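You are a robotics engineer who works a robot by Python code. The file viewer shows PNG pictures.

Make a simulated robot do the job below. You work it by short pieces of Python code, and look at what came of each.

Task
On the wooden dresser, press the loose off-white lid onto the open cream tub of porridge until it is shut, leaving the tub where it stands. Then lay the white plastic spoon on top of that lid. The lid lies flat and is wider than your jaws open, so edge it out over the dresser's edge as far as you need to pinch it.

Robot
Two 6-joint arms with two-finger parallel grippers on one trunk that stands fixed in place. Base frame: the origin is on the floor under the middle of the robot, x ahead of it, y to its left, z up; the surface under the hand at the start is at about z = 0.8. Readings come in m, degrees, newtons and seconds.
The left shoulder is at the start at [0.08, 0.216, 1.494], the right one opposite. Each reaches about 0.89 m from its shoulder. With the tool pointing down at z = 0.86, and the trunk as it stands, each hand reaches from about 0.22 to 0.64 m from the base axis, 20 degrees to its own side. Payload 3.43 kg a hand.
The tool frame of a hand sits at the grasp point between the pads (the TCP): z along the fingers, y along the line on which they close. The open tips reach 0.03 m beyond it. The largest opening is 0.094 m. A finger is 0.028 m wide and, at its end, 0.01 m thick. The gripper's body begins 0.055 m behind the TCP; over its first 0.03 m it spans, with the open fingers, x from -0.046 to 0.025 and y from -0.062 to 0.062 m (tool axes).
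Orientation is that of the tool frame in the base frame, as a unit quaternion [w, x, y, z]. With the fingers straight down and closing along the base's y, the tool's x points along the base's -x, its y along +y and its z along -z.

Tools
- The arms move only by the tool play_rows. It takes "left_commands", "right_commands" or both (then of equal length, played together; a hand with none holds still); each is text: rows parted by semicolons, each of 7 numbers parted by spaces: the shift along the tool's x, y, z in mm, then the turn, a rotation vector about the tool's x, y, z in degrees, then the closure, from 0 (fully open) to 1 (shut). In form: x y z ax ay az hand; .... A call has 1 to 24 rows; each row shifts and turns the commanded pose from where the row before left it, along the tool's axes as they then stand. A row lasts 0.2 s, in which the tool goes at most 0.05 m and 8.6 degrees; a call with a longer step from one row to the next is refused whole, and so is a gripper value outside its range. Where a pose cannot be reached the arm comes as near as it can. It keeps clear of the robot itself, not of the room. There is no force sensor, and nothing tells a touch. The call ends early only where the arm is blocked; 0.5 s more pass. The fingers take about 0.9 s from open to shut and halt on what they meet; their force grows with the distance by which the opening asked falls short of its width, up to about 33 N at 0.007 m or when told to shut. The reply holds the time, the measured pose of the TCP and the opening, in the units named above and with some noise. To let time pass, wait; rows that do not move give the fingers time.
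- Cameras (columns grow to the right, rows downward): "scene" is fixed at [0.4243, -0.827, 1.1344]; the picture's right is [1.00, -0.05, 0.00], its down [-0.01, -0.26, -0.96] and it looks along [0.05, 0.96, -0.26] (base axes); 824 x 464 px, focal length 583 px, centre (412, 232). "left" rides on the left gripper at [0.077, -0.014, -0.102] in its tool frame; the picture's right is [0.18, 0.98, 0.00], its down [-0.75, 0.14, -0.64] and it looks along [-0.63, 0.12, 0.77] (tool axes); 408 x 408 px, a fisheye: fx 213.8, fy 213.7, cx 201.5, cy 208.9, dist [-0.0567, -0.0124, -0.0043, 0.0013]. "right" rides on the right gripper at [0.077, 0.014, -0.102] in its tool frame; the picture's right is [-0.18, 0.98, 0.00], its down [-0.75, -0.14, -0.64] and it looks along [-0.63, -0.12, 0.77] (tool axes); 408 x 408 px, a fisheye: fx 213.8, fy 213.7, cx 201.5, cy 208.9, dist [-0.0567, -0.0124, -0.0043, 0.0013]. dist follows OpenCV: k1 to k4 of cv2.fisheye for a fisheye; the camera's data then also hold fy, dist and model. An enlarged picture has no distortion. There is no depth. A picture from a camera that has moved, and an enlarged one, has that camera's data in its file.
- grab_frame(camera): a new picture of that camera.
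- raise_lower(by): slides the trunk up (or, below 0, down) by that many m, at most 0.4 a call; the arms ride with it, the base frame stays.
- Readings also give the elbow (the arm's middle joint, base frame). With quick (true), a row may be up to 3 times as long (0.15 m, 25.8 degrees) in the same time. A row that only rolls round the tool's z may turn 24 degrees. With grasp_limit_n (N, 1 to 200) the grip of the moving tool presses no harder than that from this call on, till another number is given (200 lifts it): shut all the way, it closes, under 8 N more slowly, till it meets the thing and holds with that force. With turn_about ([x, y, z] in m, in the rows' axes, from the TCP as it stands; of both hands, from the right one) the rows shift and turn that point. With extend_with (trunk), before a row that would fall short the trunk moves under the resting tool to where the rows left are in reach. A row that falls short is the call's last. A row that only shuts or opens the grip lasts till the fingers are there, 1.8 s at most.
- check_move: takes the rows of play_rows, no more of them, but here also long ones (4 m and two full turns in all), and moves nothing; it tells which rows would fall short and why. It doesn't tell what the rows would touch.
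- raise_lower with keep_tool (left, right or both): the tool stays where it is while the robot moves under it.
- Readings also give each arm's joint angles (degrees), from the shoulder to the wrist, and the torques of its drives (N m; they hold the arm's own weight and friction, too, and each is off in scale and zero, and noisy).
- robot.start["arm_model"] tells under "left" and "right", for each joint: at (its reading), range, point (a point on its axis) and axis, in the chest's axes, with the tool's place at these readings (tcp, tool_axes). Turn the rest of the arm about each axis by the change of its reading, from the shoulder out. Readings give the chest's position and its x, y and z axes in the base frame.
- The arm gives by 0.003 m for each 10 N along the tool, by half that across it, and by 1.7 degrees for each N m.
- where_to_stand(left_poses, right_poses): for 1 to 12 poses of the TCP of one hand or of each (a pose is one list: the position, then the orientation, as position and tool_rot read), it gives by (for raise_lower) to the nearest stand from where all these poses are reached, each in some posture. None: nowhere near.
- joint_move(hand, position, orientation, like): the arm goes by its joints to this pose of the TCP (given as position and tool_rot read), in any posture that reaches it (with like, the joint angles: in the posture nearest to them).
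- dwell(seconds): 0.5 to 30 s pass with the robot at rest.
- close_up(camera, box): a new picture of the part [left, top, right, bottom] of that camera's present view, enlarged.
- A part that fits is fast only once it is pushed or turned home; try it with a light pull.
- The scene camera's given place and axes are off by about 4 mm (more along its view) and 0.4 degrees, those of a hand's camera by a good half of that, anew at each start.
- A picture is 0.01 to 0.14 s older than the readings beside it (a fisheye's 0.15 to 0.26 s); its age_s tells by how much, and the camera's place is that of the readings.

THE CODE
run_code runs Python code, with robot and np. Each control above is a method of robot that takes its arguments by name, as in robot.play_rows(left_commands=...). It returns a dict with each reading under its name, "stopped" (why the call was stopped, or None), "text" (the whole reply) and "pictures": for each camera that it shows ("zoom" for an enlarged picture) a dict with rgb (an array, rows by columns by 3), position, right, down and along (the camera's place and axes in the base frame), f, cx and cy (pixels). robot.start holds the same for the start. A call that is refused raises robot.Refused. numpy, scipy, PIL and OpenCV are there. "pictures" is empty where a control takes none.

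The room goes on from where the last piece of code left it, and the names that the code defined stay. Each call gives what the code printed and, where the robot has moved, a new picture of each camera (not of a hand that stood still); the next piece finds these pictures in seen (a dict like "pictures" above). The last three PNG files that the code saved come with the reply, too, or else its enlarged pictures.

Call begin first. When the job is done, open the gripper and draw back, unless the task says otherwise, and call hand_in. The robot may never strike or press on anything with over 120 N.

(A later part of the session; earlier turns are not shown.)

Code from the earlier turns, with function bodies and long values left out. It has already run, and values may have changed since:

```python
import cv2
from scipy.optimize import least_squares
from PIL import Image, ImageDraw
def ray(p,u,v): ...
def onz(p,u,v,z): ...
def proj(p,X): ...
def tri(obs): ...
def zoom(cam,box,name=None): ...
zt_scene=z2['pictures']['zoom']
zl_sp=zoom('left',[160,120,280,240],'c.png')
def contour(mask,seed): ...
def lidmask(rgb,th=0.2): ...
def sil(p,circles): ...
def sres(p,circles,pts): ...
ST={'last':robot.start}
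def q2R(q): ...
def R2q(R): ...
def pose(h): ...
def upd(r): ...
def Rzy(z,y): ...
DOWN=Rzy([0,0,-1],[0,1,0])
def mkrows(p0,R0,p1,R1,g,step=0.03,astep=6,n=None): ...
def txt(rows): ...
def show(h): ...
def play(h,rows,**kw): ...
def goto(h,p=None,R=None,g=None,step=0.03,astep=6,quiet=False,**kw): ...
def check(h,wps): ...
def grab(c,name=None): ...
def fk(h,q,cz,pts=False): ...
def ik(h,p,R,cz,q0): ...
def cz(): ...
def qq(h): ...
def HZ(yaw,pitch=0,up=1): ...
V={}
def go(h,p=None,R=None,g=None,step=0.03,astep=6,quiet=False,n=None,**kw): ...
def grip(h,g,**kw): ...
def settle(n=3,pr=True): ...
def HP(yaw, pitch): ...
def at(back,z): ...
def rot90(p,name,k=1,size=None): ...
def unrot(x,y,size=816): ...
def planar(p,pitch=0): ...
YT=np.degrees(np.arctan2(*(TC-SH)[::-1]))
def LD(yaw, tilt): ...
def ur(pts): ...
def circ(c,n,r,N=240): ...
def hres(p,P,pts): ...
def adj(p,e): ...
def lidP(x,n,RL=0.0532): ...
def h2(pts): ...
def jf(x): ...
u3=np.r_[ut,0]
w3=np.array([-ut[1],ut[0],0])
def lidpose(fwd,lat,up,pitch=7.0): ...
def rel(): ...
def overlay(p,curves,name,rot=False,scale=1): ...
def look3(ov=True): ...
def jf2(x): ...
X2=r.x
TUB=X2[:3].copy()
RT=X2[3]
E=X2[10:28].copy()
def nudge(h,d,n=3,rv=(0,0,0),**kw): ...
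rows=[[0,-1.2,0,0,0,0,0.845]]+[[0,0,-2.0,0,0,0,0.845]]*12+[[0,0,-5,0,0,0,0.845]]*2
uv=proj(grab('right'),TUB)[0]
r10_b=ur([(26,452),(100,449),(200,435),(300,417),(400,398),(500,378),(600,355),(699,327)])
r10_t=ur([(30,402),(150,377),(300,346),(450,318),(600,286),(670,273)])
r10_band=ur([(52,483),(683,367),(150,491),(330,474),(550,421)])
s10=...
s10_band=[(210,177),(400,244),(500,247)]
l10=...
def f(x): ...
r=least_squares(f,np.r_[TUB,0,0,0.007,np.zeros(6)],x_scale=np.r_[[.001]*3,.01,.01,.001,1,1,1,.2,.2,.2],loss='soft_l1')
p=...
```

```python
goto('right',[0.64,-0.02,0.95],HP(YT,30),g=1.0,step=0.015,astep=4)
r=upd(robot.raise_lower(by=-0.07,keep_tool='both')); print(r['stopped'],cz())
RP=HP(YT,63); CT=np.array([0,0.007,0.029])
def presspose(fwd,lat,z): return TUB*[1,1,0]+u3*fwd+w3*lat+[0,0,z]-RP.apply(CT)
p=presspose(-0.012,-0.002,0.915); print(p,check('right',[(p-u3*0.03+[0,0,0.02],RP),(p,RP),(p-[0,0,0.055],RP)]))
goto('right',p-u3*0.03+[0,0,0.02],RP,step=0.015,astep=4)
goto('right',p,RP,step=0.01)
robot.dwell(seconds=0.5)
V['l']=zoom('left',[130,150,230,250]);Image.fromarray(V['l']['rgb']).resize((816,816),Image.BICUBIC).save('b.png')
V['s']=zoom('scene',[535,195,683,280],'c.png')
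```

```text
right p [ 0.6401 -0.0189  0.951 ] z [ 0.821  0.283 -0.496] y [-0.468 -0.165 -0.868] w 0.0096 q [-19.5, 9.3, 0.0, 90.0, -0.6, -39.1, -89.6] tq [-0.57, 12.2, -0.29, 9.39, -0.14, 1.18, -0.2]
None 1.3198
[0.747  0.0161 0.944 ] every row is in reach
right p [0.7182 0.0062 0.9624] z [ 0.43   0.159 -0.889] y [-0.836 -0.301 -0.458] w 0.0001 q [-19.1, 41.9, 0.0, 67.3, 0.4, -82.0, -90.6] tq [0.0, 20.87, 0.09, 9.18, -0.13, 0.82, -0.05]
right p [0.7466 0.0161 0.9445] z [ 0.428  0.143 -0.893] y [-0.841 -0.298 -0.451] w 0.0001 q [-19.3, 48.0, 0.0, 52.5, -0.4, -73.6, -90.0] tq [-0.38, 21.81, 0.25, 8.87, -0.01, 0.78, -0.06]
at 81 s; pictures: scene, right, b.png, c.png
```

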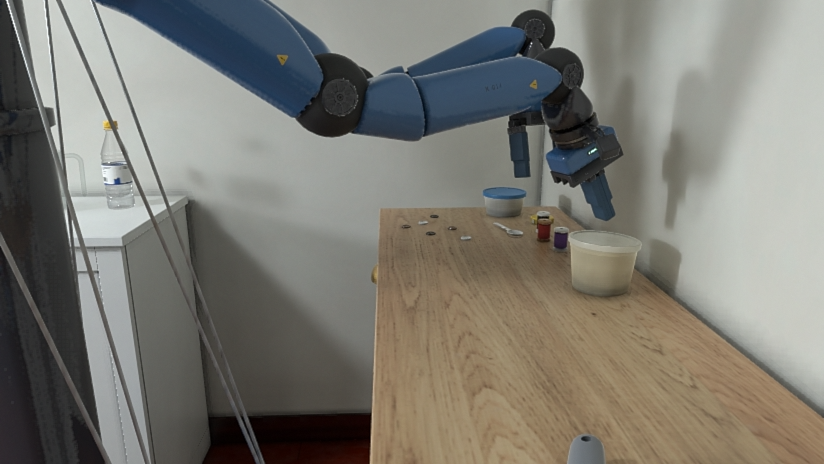

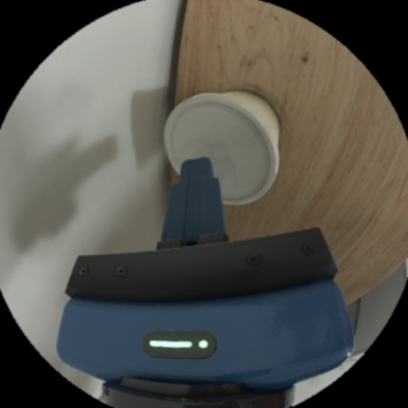

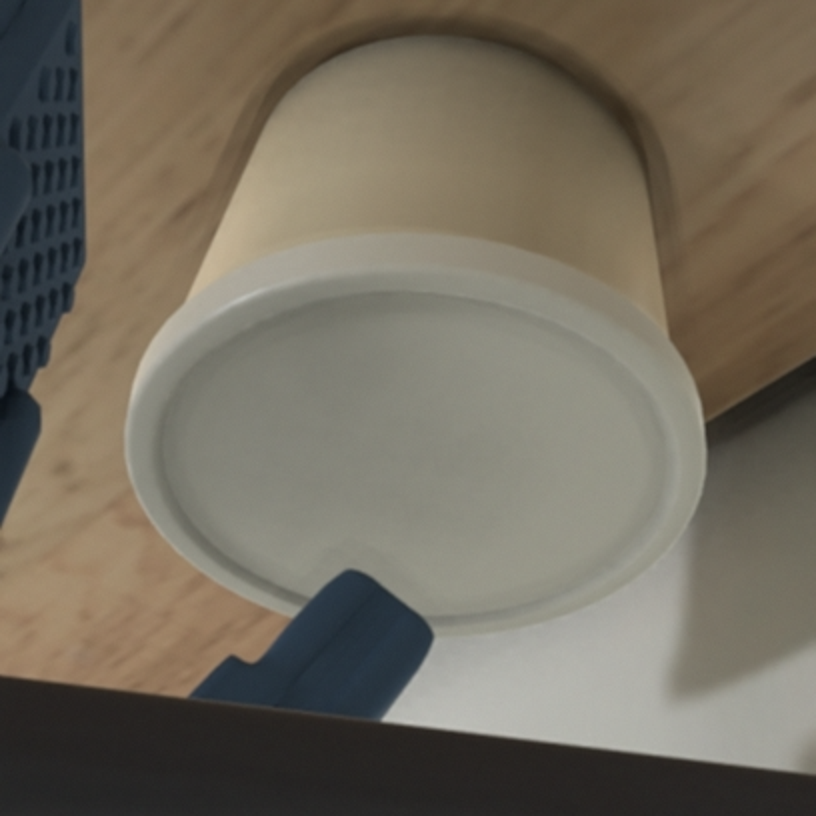

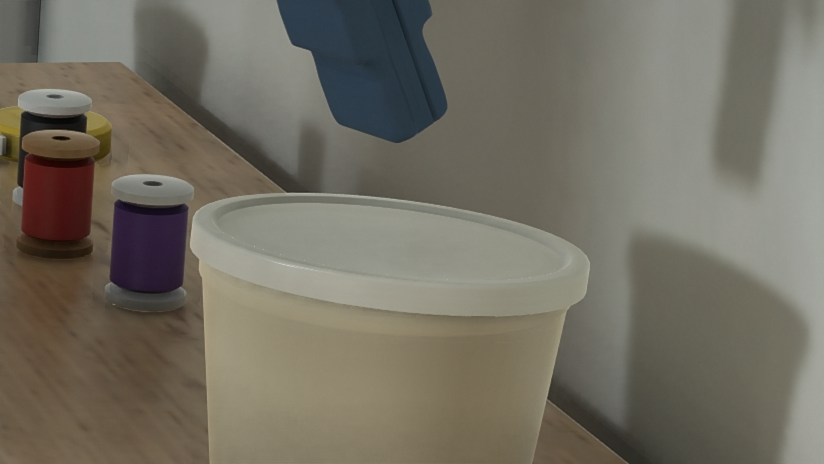

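```python
goto('right',presspose(-0.012,-0.002,0.887),RP,step=0.008)
def tipz(): 
    p,R=pose('right'); return (p+R.apply(CT)-TUB*[1,1,0])
print('tip',tipz())
nudge('right',[0,0,-0.010],n=6); print('tip',tipz())
def look2():
    robot.dwell(seconds=0.5)
    V['l']=zoom('left',[130,150,230,250]);Image.fromarray(V['l']['rgb']).resize((816,816),Image.BICUBIC).save('b.png')
    V['s']=zoom('scene',[535,215,673,293],'c.png')
look2()
upd(robot.dwell(seconds=0.5));show('right')
```

```text
right p [0.7482 0.0169 0.9142] z [ 0.427  0.15  -0.892] y [-0.842 -0.294 -0.452] w 0.0001 q [-19.2, 47.7, 0.0, 47.8, 0.1, -68.5, -90.1] tq [0.8, 22.7, -0.09, 8.47, -0.05, 0.92, -0.09]
tip [-0.0095 -0.0051  0.8852]
right p [0.7474 0.0165 0.9095] z [ 0.431  0.154 -0.889] y [-0.839 -0.293 -0.458] w 0.0001 q [-19.1, 47.8, 0.0, 46.3, 0.1, -66.9, -90.2] tq [0.0, 18.53, -0.55, 5.92, -0.02, 0.51, -0.08]
   moved mm [-0.8 -0.4 -4.7]
tip [-0.0101 -0.0054  0.8805]
right p [0.7474 0.0165 0.9095] z [ 0.431  0.154 -0.889] y [-0.839 -0.293 -0.458] w 0.0001 q [-19.1, 47.8, 0.0, 46.3, 0.1, -66.9, -90.1] tq [0.22, 17.91, -0.13, 6.11, -0.03, 0.55, -0.02]
at 84 s; pictures: scene, right, b.png, c.png
```

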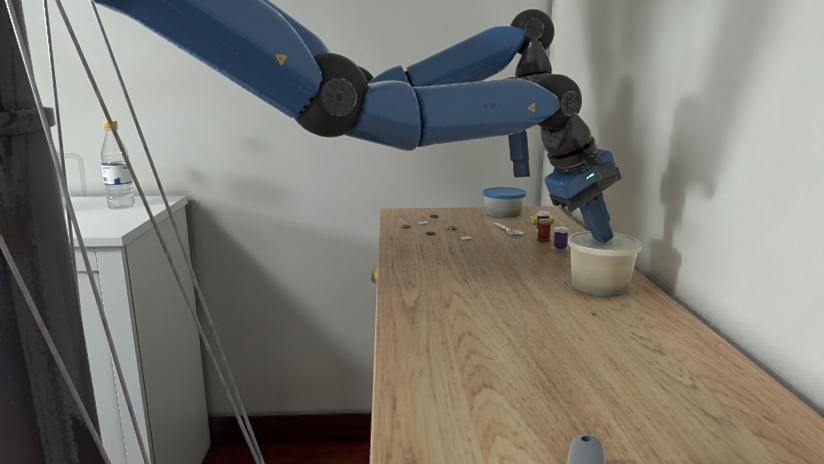

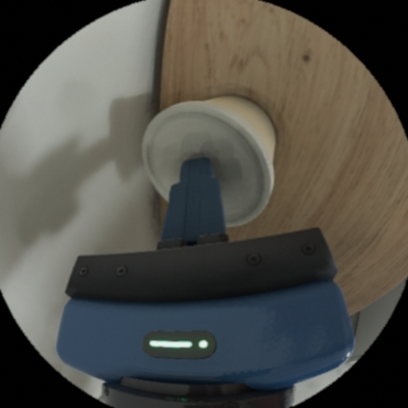

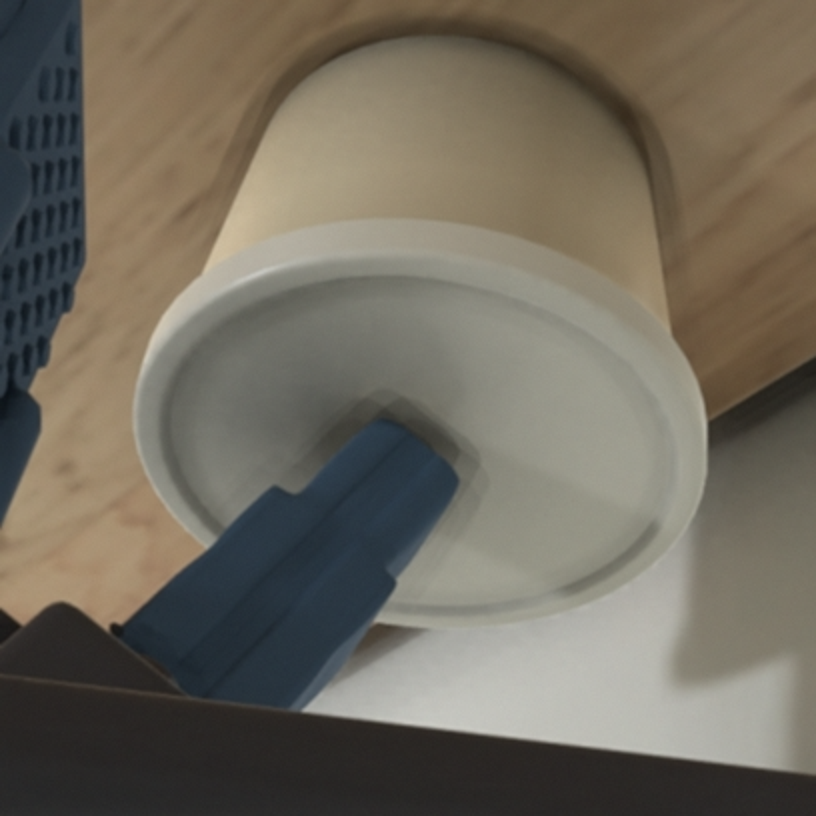

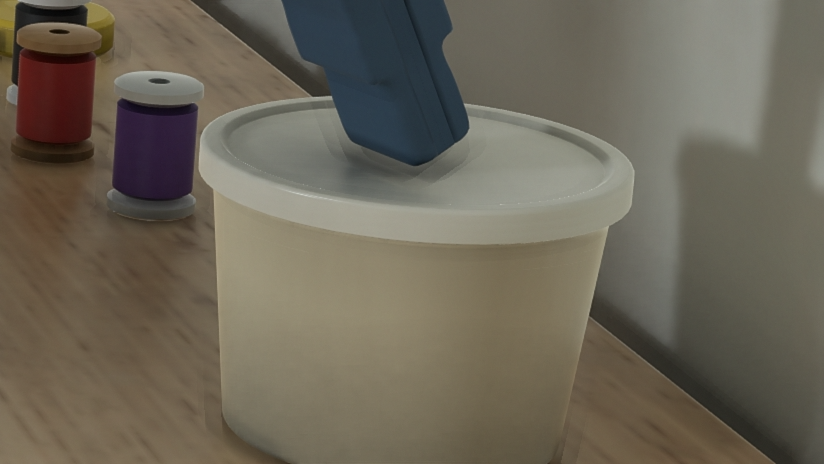

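```python
V['s11'],V['l11']=V['s'],V['l']
nudge('right',[0,0,-0.010],n=6); print('tip',tipz(), ST['last']['stopped'])
look2()
upd(robot.dwell(seconds=0.5));show('right')
```

```text
right p [0.747  0.017  0.9084] z [ 0.44   0.154 -0.885] y [-0.835 -0.292 -0.466] w 0.0001 q [-19.1, 48.0, 0.0, 45.3, 0.1, -65.7, -90.1] tq [-0.75, 11.89, 0.51, 1.67, 0.17, -0.13, -0.14]
   moved mm [-0.4  0.5 -1.1]
tip [-0.0102 -0.0049  0.8795] None
right p [0.7469 0.017  0.9083] z [ 0.442  0.153 -0.884] y [-0.835 -0.291 -0.468] w 0.0001 q [-19.2, 47.7, 0.0, 45.8, 0.0, -65.8, -90.1] tq [-1.16, 10.7, 0.08, 1.96, 0.24, -0.26, -0.02]
at 87 s; pictures: scene, b.png, c.png
```

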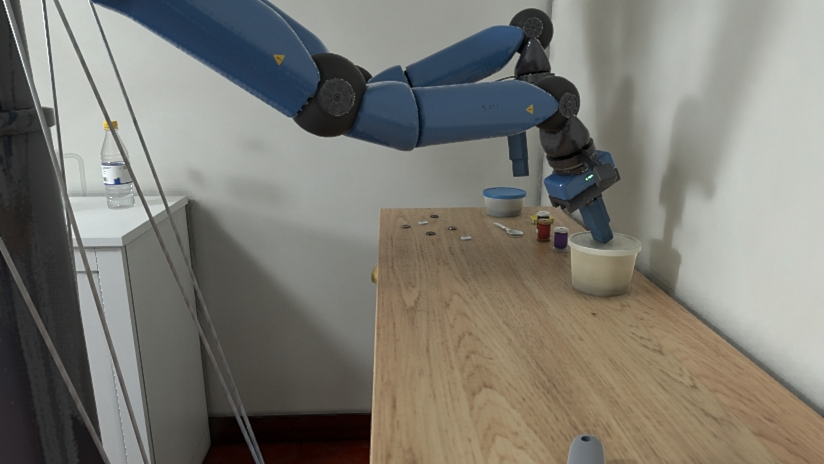

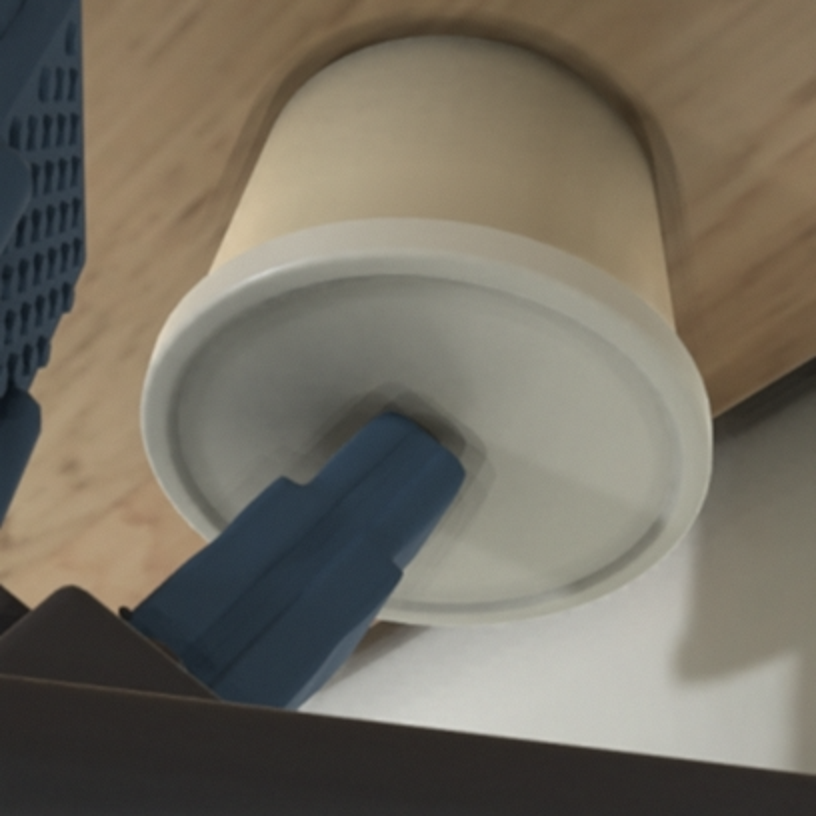

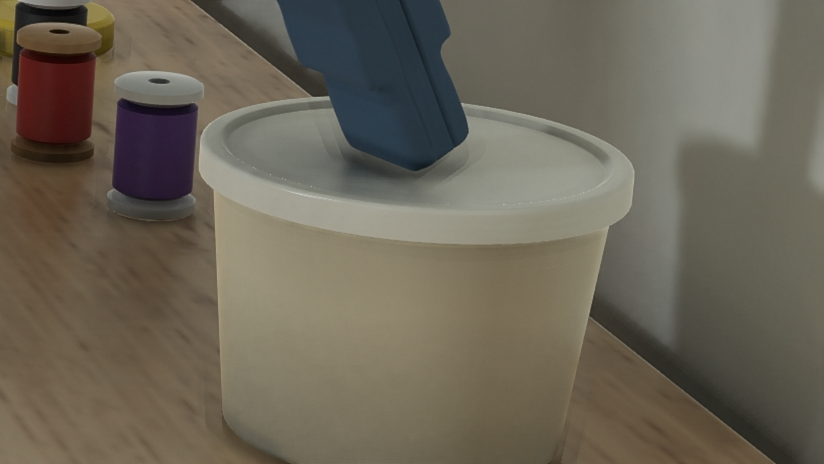

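```python
for i in range(3):
    r=nudge('right',[0,0,-0.007],n=4); tq=ST['last']['right_joint torques']; F=((22.4-tq[1])/0.71+(8.6-tq[3])/0.41)/2
    print('tip',tipz(),'F~',round(F,1),r['stopped'])
    if F>36 or r['stopped']: break
look2()
upd(robot.dwell(seconds=0.5));show('right')
```

```text
right p [0.7457 0.0153 0.9061] z [ 0.441  0.155 -0.884] y [-0.835 -0.29  -0.468] w 0.0001 q [-19.1, 48.1, 0.0, 44.7, 0.1, -64.9, -90.2] tq [-1.41, 7.04, -0.07, -0.81, 0.05, -0.42, -0.06]
   moved mm [-1.2 -1.7 -2.2]
tip [-0.0115 -0.0065  0.8772] F~ 22.3 None
right p [0.7455 0.0152 0.9057] z [ 0.455  0.155 -0.877] y [-0.828 -0.29  -0.48 ] w 0.0001 q [-19.1, 47.8, 0.0, 44.8, 0.1, -64.2, -90.2] tq [-0.48, 1.34, -0.22, -4.63, 0.09, -1.35, -0.13]
   moved mm [-0.2 -0.1 -0.4]
tip [-0.0113 -0.0066  0.8769] F~ 31.0 None
right p [0.747  0.0158 0.906 ] z [ 0.463  0.158 -0.872] y [-0.823 -0.289 -0.489] w 0.0001 q [-19.1, 48.1, 0.0, 43.8, 0.0, -63.2, -90.1] tq [-1.48, -4.77, -0.32, -8.11, 0.32, -1.73, -0.12]
   moved mm [1.5 0.6 0.3]
tip [-0.0095 -0.0059  0.8773] F~ 39.5 None
right p [0.7472 0.0159 0.906 ] z [ 0.463  0.158 -0.872] y [-0.823 -0.289 -0.489] w 0.0001 q [-19.1, 48.1, 0.0, 43.9, 0.0, -63.3, -90.1] tq [-2.22, -5.48, -0.4, -7.63, 0.47, -1.73, 0.0]
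at 91 s; pictures: scene, left, b.png, c.png
```

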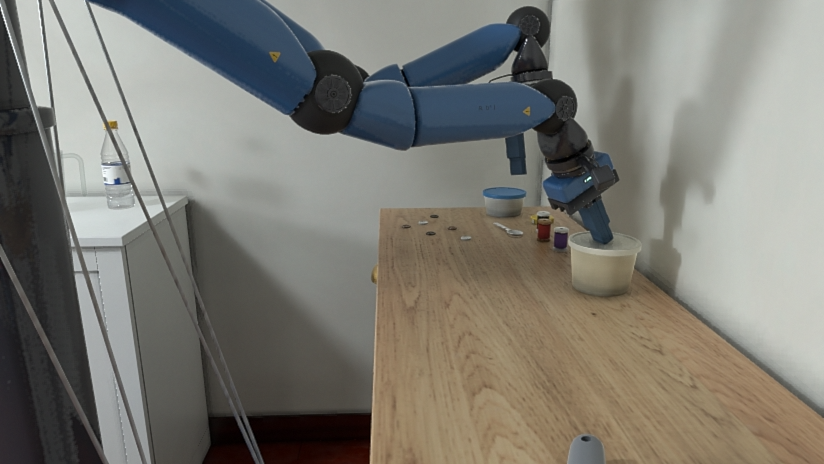

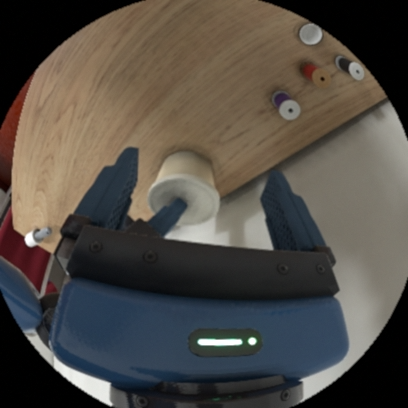

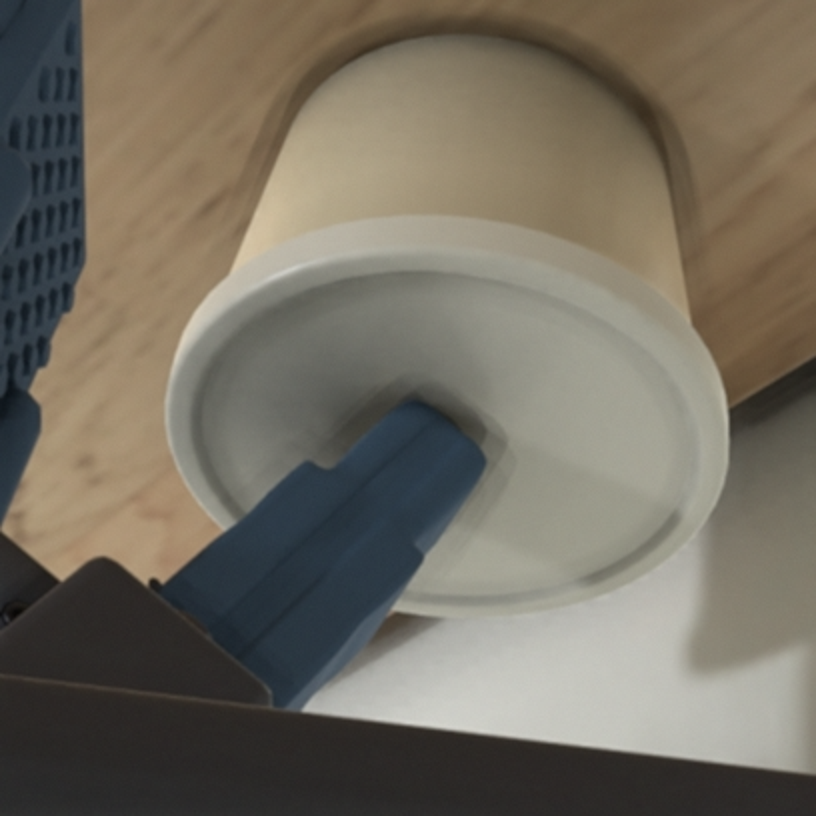

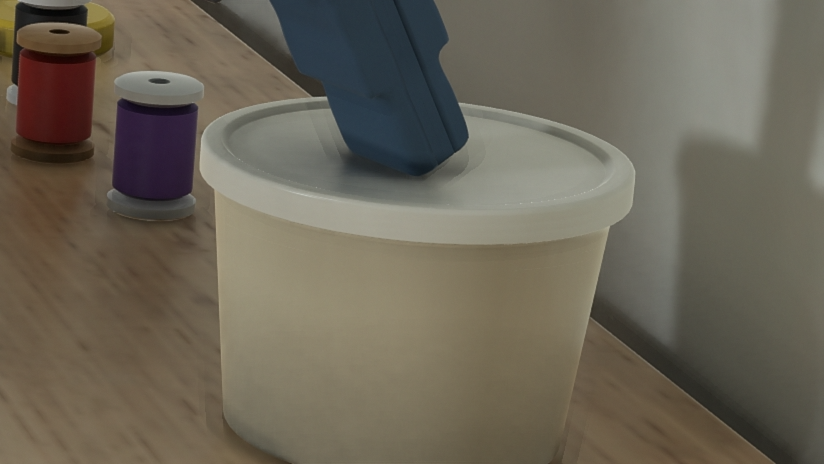

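```python
nudge('right',[0,0,0.040],n=12)
nudge('right',[0,0,0.030],n=4); print(tipz())
look2()
V['s12'],V['l12']=V['s'],V['l']
Image.fromarray(np.vstack([V['s10']['rgb'][60:290],V['s12']['rgb'][60:290]])).save('a.png')
```

```text
right p [0.7468 0.0166 0.9157] z [ 0.429  0.151 -0.891] y [-0.841 -0.293 -0.455] w 0.0001 q [-19.2, 47.8, 0.0, 47.7, 0.1, -68.4, -90.1] tq [0.34, 21.6, 0.41, 8.56, -0.04, 0.66, -0.19]
   moved mm [-0.4  0.7  9.7]
right p [0.7486 0.0176 0.9448] z [ 0.429  0.151 -0.891] y [-0.841 -0.293 -0.455] w 0.0001 q [-19.1, 48.1, 0.0, 52.4, 0.1, -73.4, -90.1] tq [-0.12, 23.36, -0.77, 8.63, -0.03, 0.78, -0.16]
   moved mm [ 1.8  1.  29.1]
[-0.009  -0.0044  0.9158]
at 95 s; pictures: scene, right, left, b.png, c.png, a.png
```

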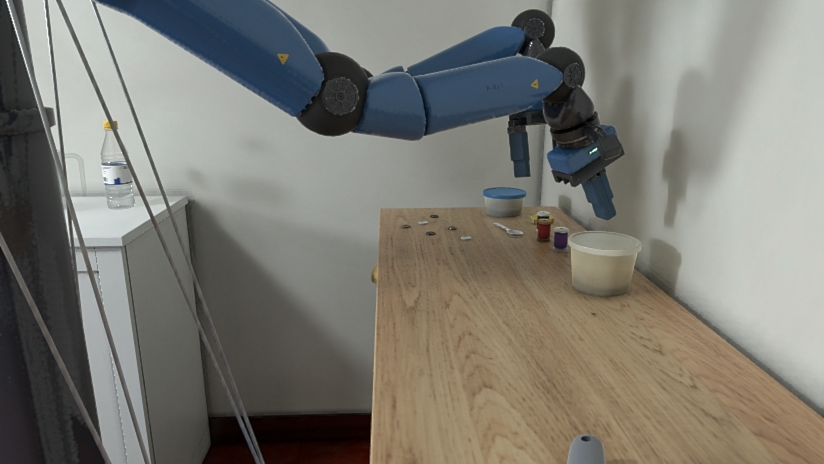

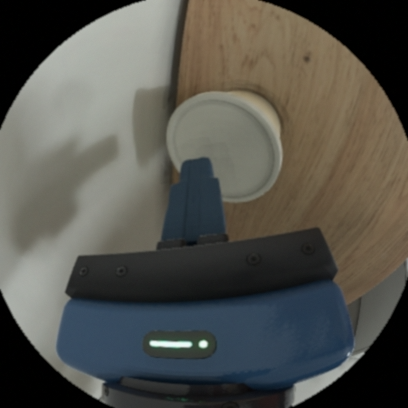

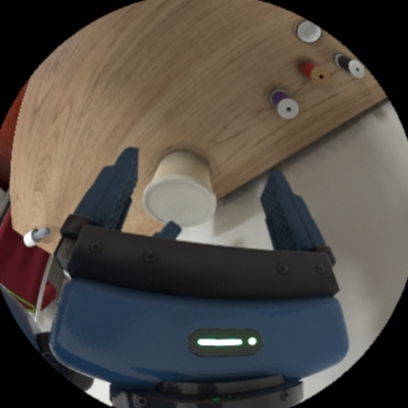

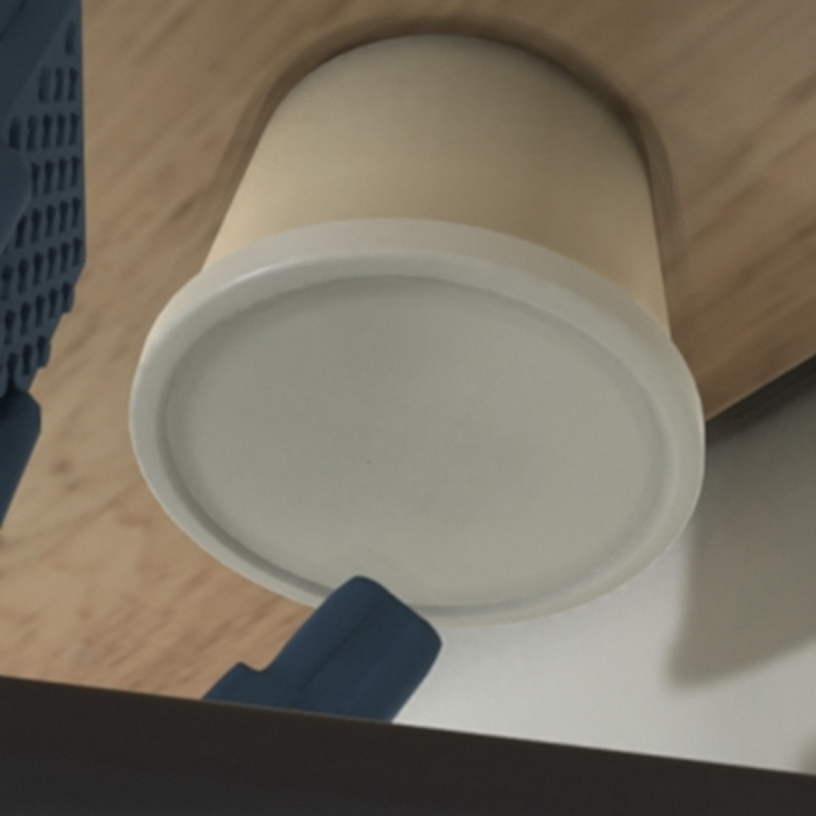

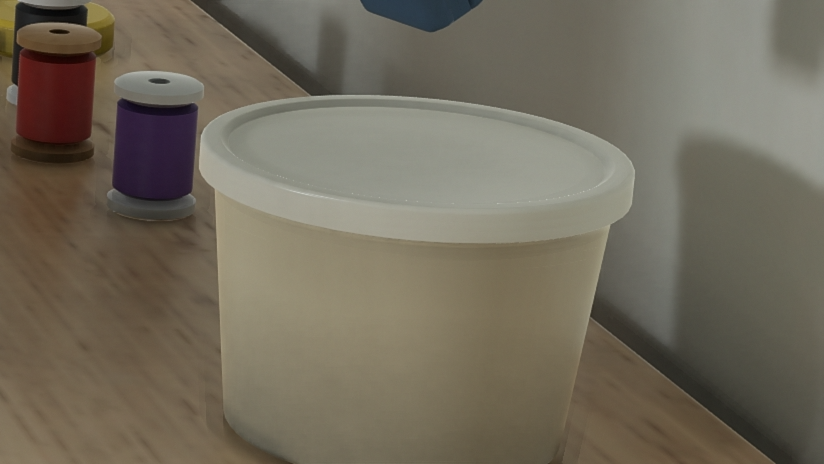

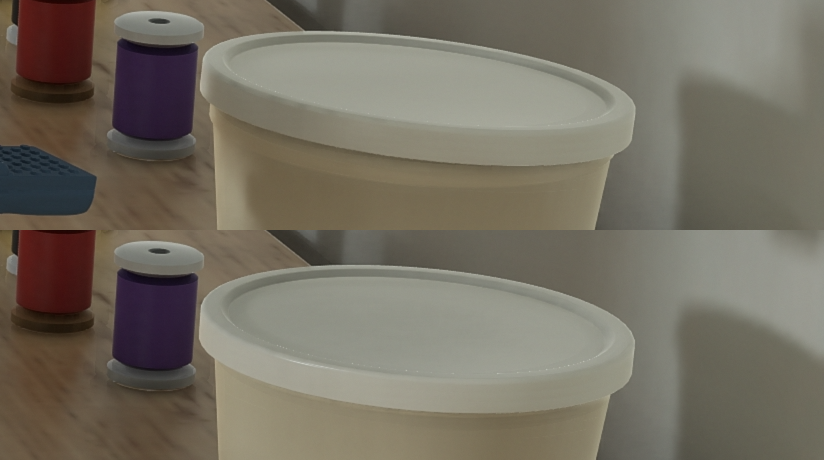

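```python
goto('right',[0.70,0.0,0.965],HP(YT-0.3,55),step=0.015,astep=4)
goto('right',[0.64,-0.021,0.95],HP(YT-0.3,30),step=0.015,astep=4)
r=upd(robot.raise_lower(by=0.07,keep_tool='both')); print(r['stopped'],cz())
RQ=HP(YT,4); TP=np.array([0,0.020,0.030])
def tippose(rad,z): return TUB*[1,1,0]-u3*rad+[0,0,z]-RQ.apply(TP)
goto('right',tippose(0.085,0.89),RQ,g=0.575,step=0.015,astep=4)
goto('right',tippose(0.062,0.8655),RQ,step=0.008)
def tipq():
    p,R=pose('right'); t=p+R.apply(TP); print('tip radial',-(t-TUB)@u3,'lat',(t-TUB)@w3,'z',t[2])
tipq()
robot.dwell(seconds=0.5)
V['r']=zoom('right',[170,80,290,200]); rot90(V['r'],'a.png',size=816)
V['s']=zoom('scene',[530,220,678,303],'c.png')
```

```text
right p [ 0.6985 -0.0014  0.9655] z [ 0.539  0.186 -0.822] y [-0.775 -0.273 -0.57 ] w 0.0001 q [-19.1, 33.9, 0.0, 79.9, 0.1, -79.0, -90.2] tq [0.2, 19.41, -0.22, 8.19, -0.13, 0.99, -0.06]
right p [ 0.6397 -0.0208  0.9499] z [ 0.818  0.287 -0.499] y [-0.475 -0.153 -0.867] w 0.0001 q [-19.1, 11.1, 0.0, 100.1, 0.3, -51.1, -89.7] tq [-0.13, 13.24, -0.12, 8.63, -0.03, 1.31, -0.19]
None 1.3884
right p [ 0.6582 -0.0142  0.913 ] z [ 0.939  0.337 -0.073] y [-0.067 -0.029 -0.997] w 0.0401 q [-19.0, 11.4, 0.0, 64.5, -3.8, 10.0, -86.5] tq [-0.53, 12.15, -0.23, 8.91, -0.01, 1.4, -0.15]
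right p [ 0.6789 -0.0047  0.887 ] z [ 0.943  0.328 -0.06 ] y [-0.057 -0.019 -0.998] w 0.0401 q [-19.4, 18.6, 0.0, 48.7, 0.7, 19.4, -90.7] tq [0.52, 14.65, -0.34, 8.01, -0.09, 1.48, -0.15]
tip radial 0.061277529531312845 lat 0.0009548161452116011 z 0.8652460195454595
at 103 s; pictures: scene, right, a.png, c.png
```

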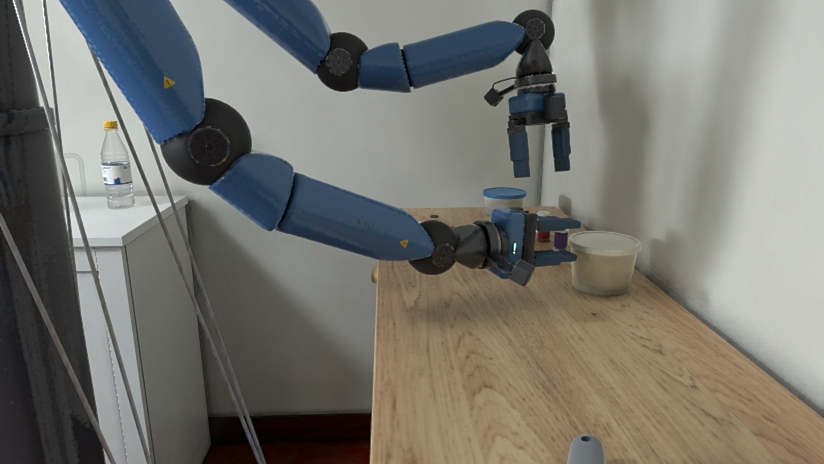

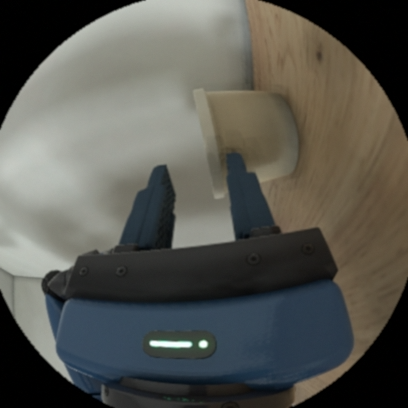

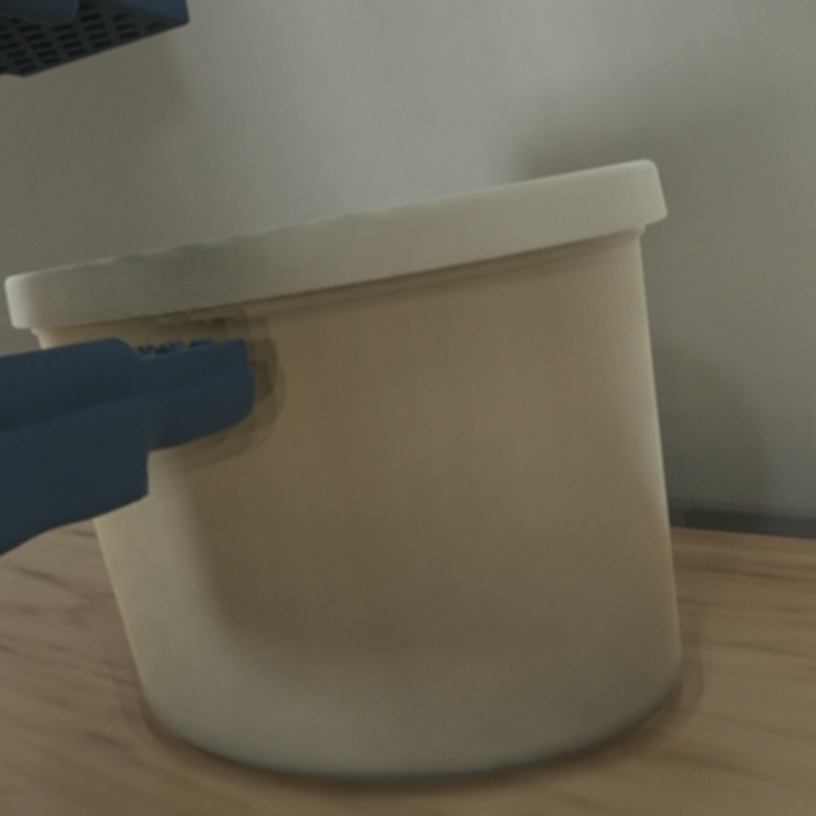

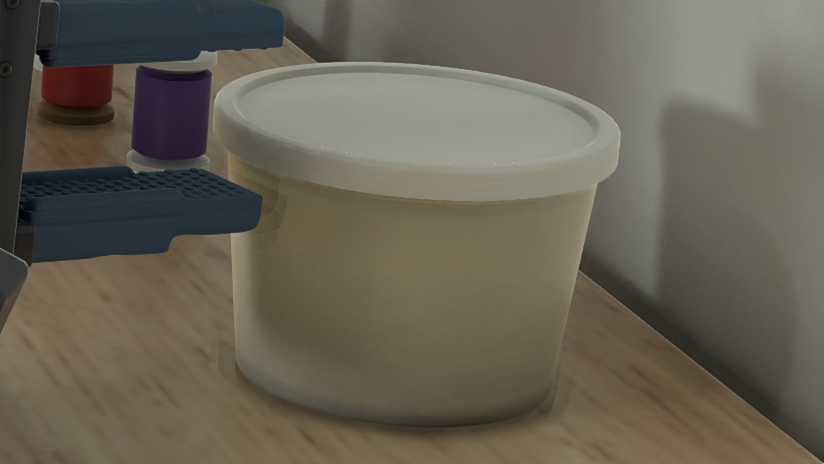

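```python
ps=adj(V['s'],E[12:18])
for uv,lat in (((261,196),-0.0135),((200,170),0.0135)):
    d=ray(ps,*uv);o=ps['position'];t=(lat+0.001-(o-TUB)@w3)/(d@w3);Q=o+t*d;print('radial',-(Q-TUB)@u3,'z',Q[2])
V['s13']=V['s']
nudge('right',u3*0.009,n=4);tipq()
robot.dwell(seconds=0.5)
V['s14']=zoom('scene',[530,220,678,303],'b.png')
nudge('right',[0,0,0.007],n=5);tipq()
robot.dwell(seconds=0.5)
V['r']=zoom('right',[170,80,290,200]); rot90(V['r'],'a.png',size=816)
V['s15']=zoom('scene',[530,220,678,303],'c.png')
```

```text
radial 0.06002997076439478 z 0.8677570605717793
radial 0.05996487955205603 z 0.8675857806838101
right p [ 0.6866 -0.0025  0.8874] z [ 0.943  0.328 -0.06 ] y [-0.057 -0.019 -0.998] w 0.0401 q [-19.5, 20.8, 0.0, 45.1, 0.8, 20.7, -90.7] tq [-0.18, 15.17, 0.12, 8.18, -0.03, 1.23, -0.18]
   moved mm [7.7 2.2 0.4]
tip radial 0.05328466129513808 lat 0.00046079452711271946 z 0.8656460195454595
right p [ 0.6873 -0.0015  0.8941] z [ 0.942  0.329 -0.061] y [-0.057 -0.02  -0.998] w 0.04 q [-19.5, 20.0, 0.0, 47.9, 0.9, 18.7, -90.8] tq [0.17, 15.45, 0.19, 9.17, -0.15, 1.83, -0.19]
   moved mm [0.7 1.  6.7]
tip radial 0.05231551984071252 lat 0.0011771535479114248 z 0.8723139039570035
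at 107 s; pictures: scene, right, b.png, a.png, c.png
```

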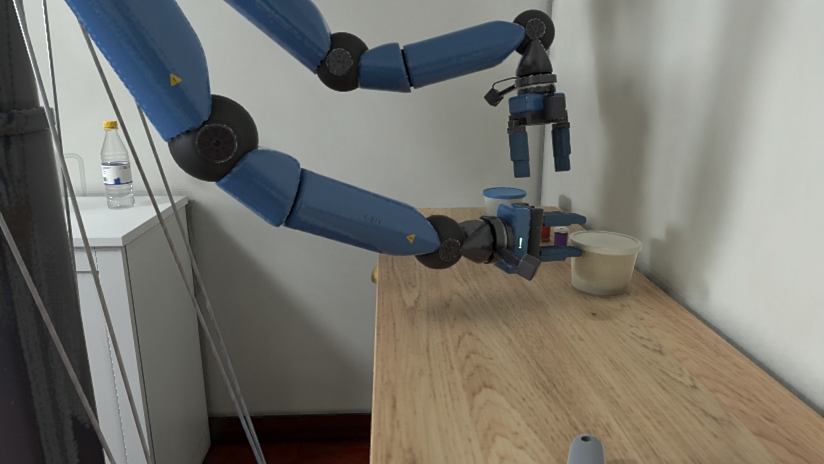

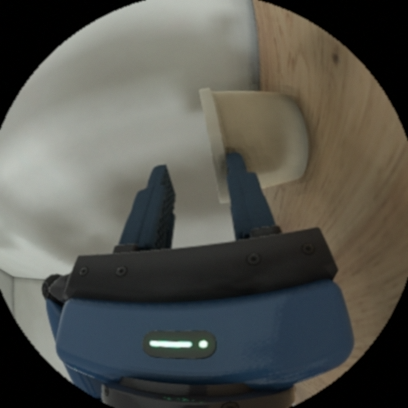

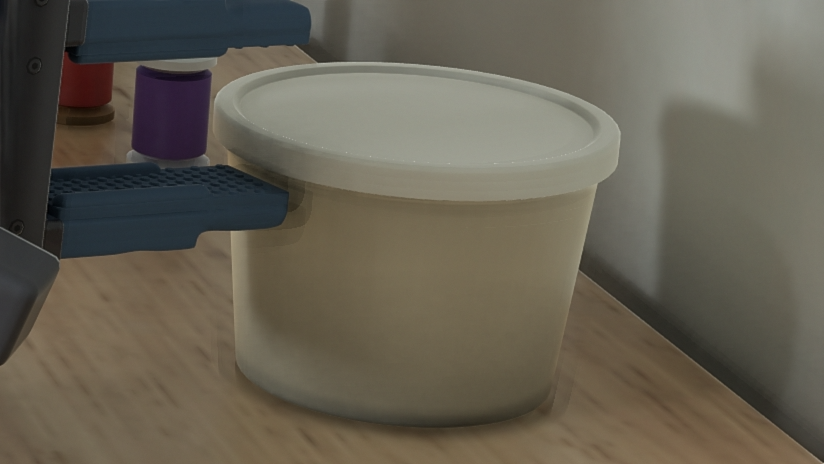

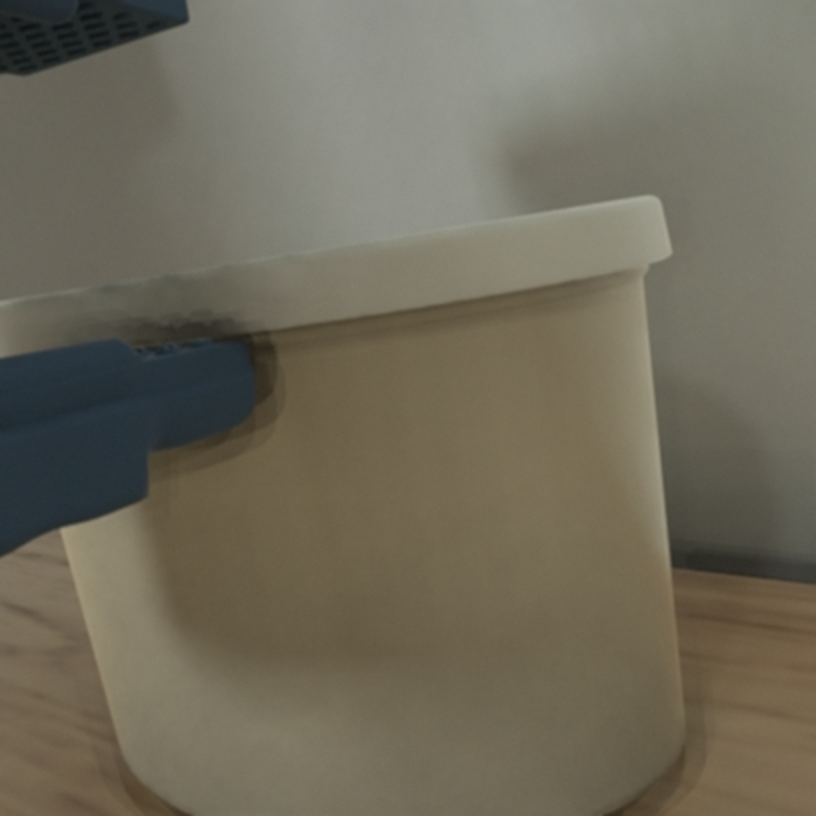

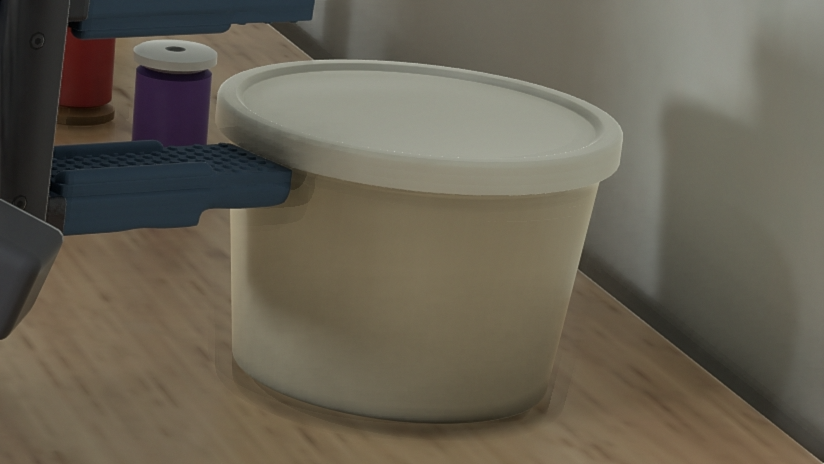

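```python
nudge('right',[0,0,-0.007],n=7);tipq()
nudge('right',-u3*0.03,n=5);tipq()
robot.dwell(seconds=0.5)
V['s16']=zoom('scene',[530,220,678,303],'c.png')
a=V['s13']['rgb'].astype(float).mean(2);b=V['s16']['rgb'].astype(float).mean(2)
print('tub shift px',cv2.phaseCorrelate(a[40:440,290:650],b[40:440,290:650]))
p1=np.array([0.60,-0.04,0.95]);p2=np.array([0.50,-0.22,0.97])
goto('right',p1,planar(p1,6),step=0.02)
goto('right',p2,planar(p2,35),step=0.025,astep=4)
print(check('left',[([0.60,0.36,0.96],DOWN)]))
goto('left',[0.60,0.36,0.96],DOWN,step=0.025,astep=5)
robot.dwell(seconds=0.5)
V['l20']=grab('left'); uv=proj(V['l20'],[0.67,0.37,0.808])[0];print(uv)
V['l20z']=zoom('left',[uv[0]-70,uv[1]-70,uv[0]+70,uv[1]+70]);Image.fromarray(V['l20z']['rgb']).resize((816,816),Image.BICUBIC).save('b.png')
V['s20']=zoom('scene',[450,195,588,273],'a.png')
```

```text
right p [ 0.6861 -0.0022  0.8864] z [ 0.943  0.328 -0.06 ] y [-0.057 -0.019 -0.998] w 0.0396 q [-19.5, 20.8, 0.0, 45.1, 0.8, 20.7, -90.7] tq [-0.11, 15.65, 0.08, 7.66, -0.17, 1.53, -0.16]
   moved mm [-1.2 -0.7 -7.7]
tip radial 0.05365597949185844 lat 0.0009103752170720206 z 0.8646460195454595
right p [ 0.6587 -0.0116  0.8871] z [ 0.943  0.328 -0.06 ] y [-0.057 -0.019 -0.998] w 0.0396 q [-19.6, 14.0, 0.0, 55.4, 1.3, 17.2, -91.2] tq [-0.06, 14.54, -0.33, 8.47, 0.01, 1.51, -0.16]
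   moved mm [-27.4  -9.4   0.7]
tip radial 0.082622228005366 lat 0.0011868658203945137 z 0.8653460195454595
tub shift px ((-3.4410496332392597, 0.2835843023196958), 0.5666541503937266)
right p [ 0.6001 -0.0398  0.9503] z [ 0.941  0.319 -0.11 ] y [-0.104 -0.036 -0.994] w 0.0396 q [-18.7, -1.2, 0.0, 88.4, 0.4, -3.6, -90.6] tq [0.14, 9.63, -0.04, 8.63, -0.1, 1.48, -0.08]
right p [ 0.4995 -0.2216  0.9689] z [ 0.824 -0.    -0.567] y [-0.567  0.006 -0.824] w 0.0396 q [1.1, -15.8, 0.0, 122.5, 1.1, -51.3, -90.9] tq [-0.24, 4.96, -0.24, 8.73, -0.06, 1.32, -0.09]
every row is in reach
left p [0.6006 0.3607 0.9613] z [-0.002  0.008 -1.   ] y [0.    1.    0.008] w 0.094 q [15.4, 32.6, 0.0, 75.7, -0.4, -108.3, -15.5] tq [0.75, 15.77, -0.21, 8.52, -0.12, -0.02, -0.09]
[197.7406 170.4063]
at 117 s; pictures: scene, right, left, c.png, b.png, a.png
```

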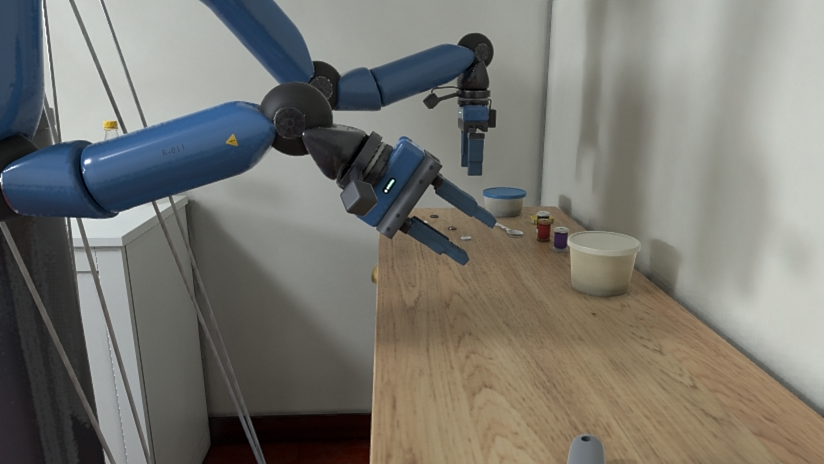

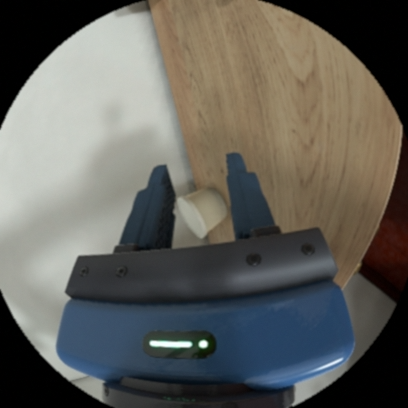

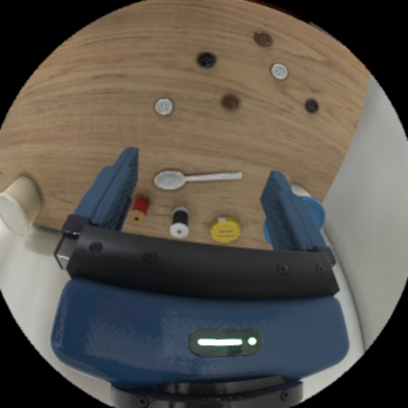

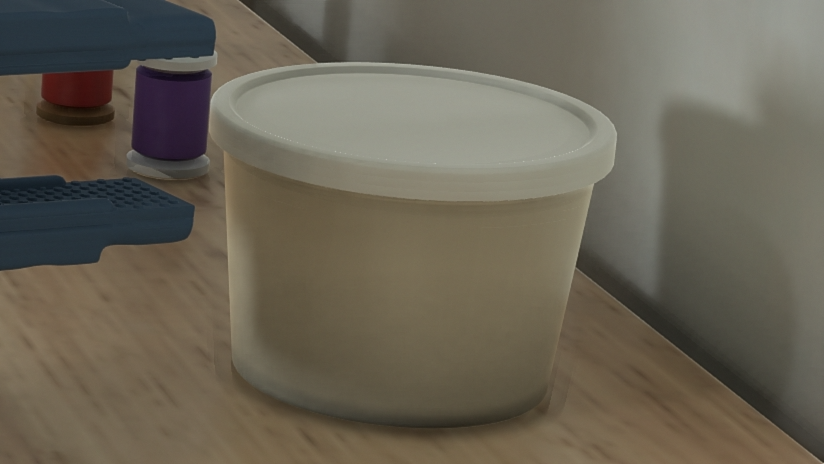

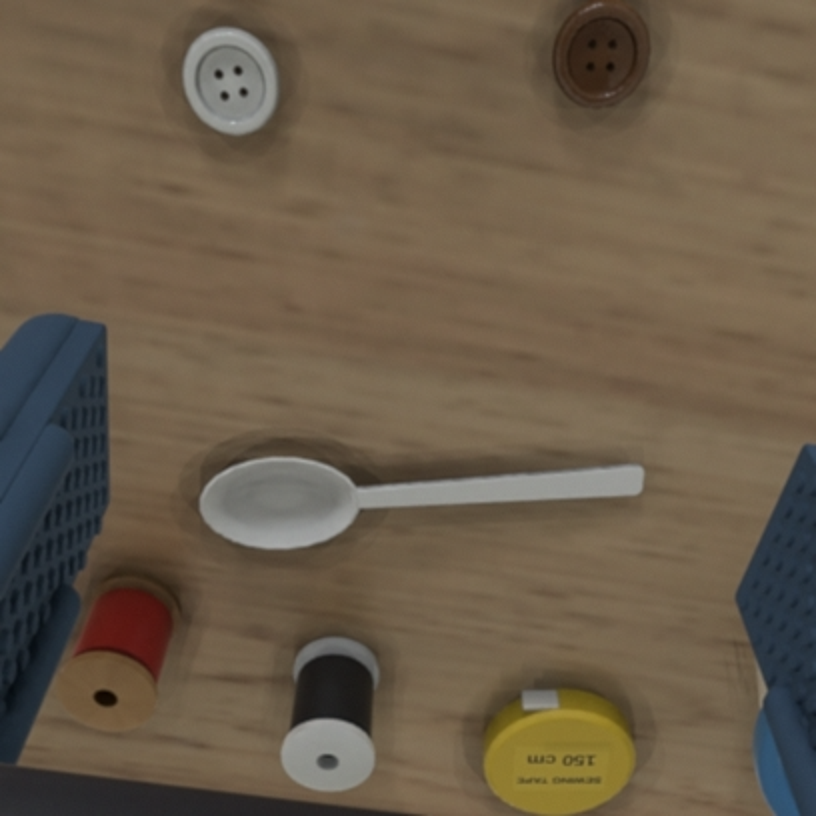

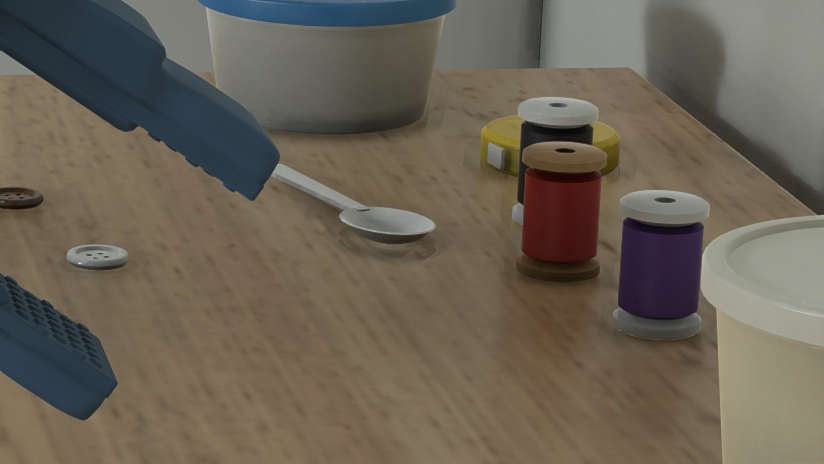

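```python
pl=adj(V['l20z'],E[6:12]*0); ps=adj(zt_scene,E[12:18])
def H(x,y): return (x/2-.25,y/2-.25)
for nm,a,b,c in (('tip',H(200,503),(80,216),(240,214)),('neck',H(358,497),(156,213),(212,199)),('end',H(643,480),(295,205),(165,176))):
    print(nm,tri([(pl,*a),(zl_sp,*b)])[0],tri([(pl,*a),(ps,*c)]),onz(pl,*a,0.810))
for nm,a,z in (('red',H(108,692),0.846),('black',H(328,755),0.846),('tape',H(560,762),0.82),('btn',H(231,82),0.808),('btn2',H(601,55),0.808)): print(nm,onz(pl,*a,z))
print('w',np.linalg.norm(onz(pl,*H(450,480),0.81)-onz(pl,*H(452,505),0.81)),np.linalg.norm(onz(pl,*H(279,457),0.812)-onz(pl,*H(279,549),0.812)))
for pt in (90,80,70,60):
  for c in (1.39,1.32,1.27):
    a=[]
    for (xy,z,yaw) in (([0.665,0.37],0.807,8),(TUB[:2],0.885,-15)):
        R=HP(yaw,pt); a.append(ik('left',np.r_[xy,z]-R.apply([0,0,0.03]),R,c,[0,45,0,50,0,-80,-90]))
    print(pt,c,a)
```

```text
tip [0.6974 0.3109 0.8069] (array([0.6954, 0.3115, 0.8126]), [0.0013476339748793897, 0.001347633974879617]) [0.6955 0.3114 0.81  ]
neck [0.6898 0.3555 0.8027] (array([0.687 , 0.3552, 0.8108]), [0.0015521510633357241, 0.0015521510633356704]) [0.6856 0.3553 0.81  ]
end [0.6708 0.4364 0.8003] (array([0.6708, 0.4349, 0.806 ]), [0.00234252931623207, 0.0023425293162320543]) [0.6659 0.4333 0.81  ]
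red [0.7392 0.2932 0.846 ]
black [0.7537 0.3573 0.846 ]
tape [0.7705 0.4358 0.82  ]
btn [0.5859 0.3134 0.808 ]
btn2 [0.566  0.3923 0.808 ]
w 0.008252996809382103 0.030587069603223053
90 1.39 [(array([  19.3,   57.9,    0. ,    2. , -164. ,   56.7, -109.7]), 42.4), (array([-15.6,  61.8,   0. ,  12.5,   0. , -62. ,  90.6]), 52.6)]
90 1.32 [(array([  19.7,   63.9,    0. ,    2. , -164. ,   68.2, -108. ]), 45.7), (array([-15.6,  67.5,   0. ,  12.5,   0. , -71.1,  90.6]), 36.3)]
90 1.27 [(array([  19.8,   68.1,    0. ,    2. , -164. ,   75.9, -106.5]), 51.8), (array([-15.6,  71.7,   0. ,  12.5,   0. , -77.2,  90.6]), 27.9)]
80 1.39 [(array([  19.1,   56.9,    0. ,    2. , -164. ,   51.4, -111.3]), 33.5), (array([-15.7,  60.8,   0. ,  12.5,  -0.1, -56.9,  90.7]), 28.6)]
80 1.32 [(array([  19.7,   63.2,    0. ,    2. , -164. ,   63.7, -109.8]), 50.2), (array([-15.7,  66.9,   0. ,  12.5,  -0.1, -66.7,  90.7]), 11.2)]
80 1.27 [(array([  19.9,   67.6,    0. ,    2. , -164. ,   71.8, -108.6]), 61.7), (array([-15.7,  71.2,   0. ,  12.5,  -0.1, -73.1,  90.7]), 2.3)]
70 1.39 [(array([  18.8,   55.6,    0. ,    2. , -164. ,   45.1, -112.4]), 39.7), (array([-15.7,  59.6,   0. ,  12.5,  -0.3, -50.9,  90.8]), 5.8)]
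70 1.32 [(array([  19.6,   62.3,    0. ,    2. , -164. ,   58.6, -111.4]), 64.5), (array([-15.7,  53. ,   0. ,  39. ,  -0.2, -72. ,  90.7]), 0.0)]
70 1.27 [(array([  20.6,   29.3,    0. ,   76. , -164. ,   85.7, -103.1]), 35.2), (array([-15.7,  53. ,   0. ,  48. ,  -0.2, -81. ,  90.7]), 0.0)]
60 1.39 [(array([  19.7,   23. ,    0. ,   61.4, -164. ,   55. , -109.4]), 22.2), (array([-15.7,  44.7,   0. ,  39.2,  -0.4, -53.9,  90.9]), 0.0)]
60 1.32 [(array([  20.4,   21.8,    0. ,   75.8, -164. ,   68.2, -106.7]), 26.4), (array([-15.7,  42.9,   0. ,  55.3,  -0.4, -68.2,  90.8]), 0.0)]
60 1.27 [(array([  20.7,   22.7,    0. ,   83.5, -164. ,   76.8, -104.7]), 28.2), (array([-15.7,  43.9,   0. ,  62.4,  -0.4, -76.3,  90.7]), 0.0)]
at 117 s; pictures: none, as the robot has not moved
```

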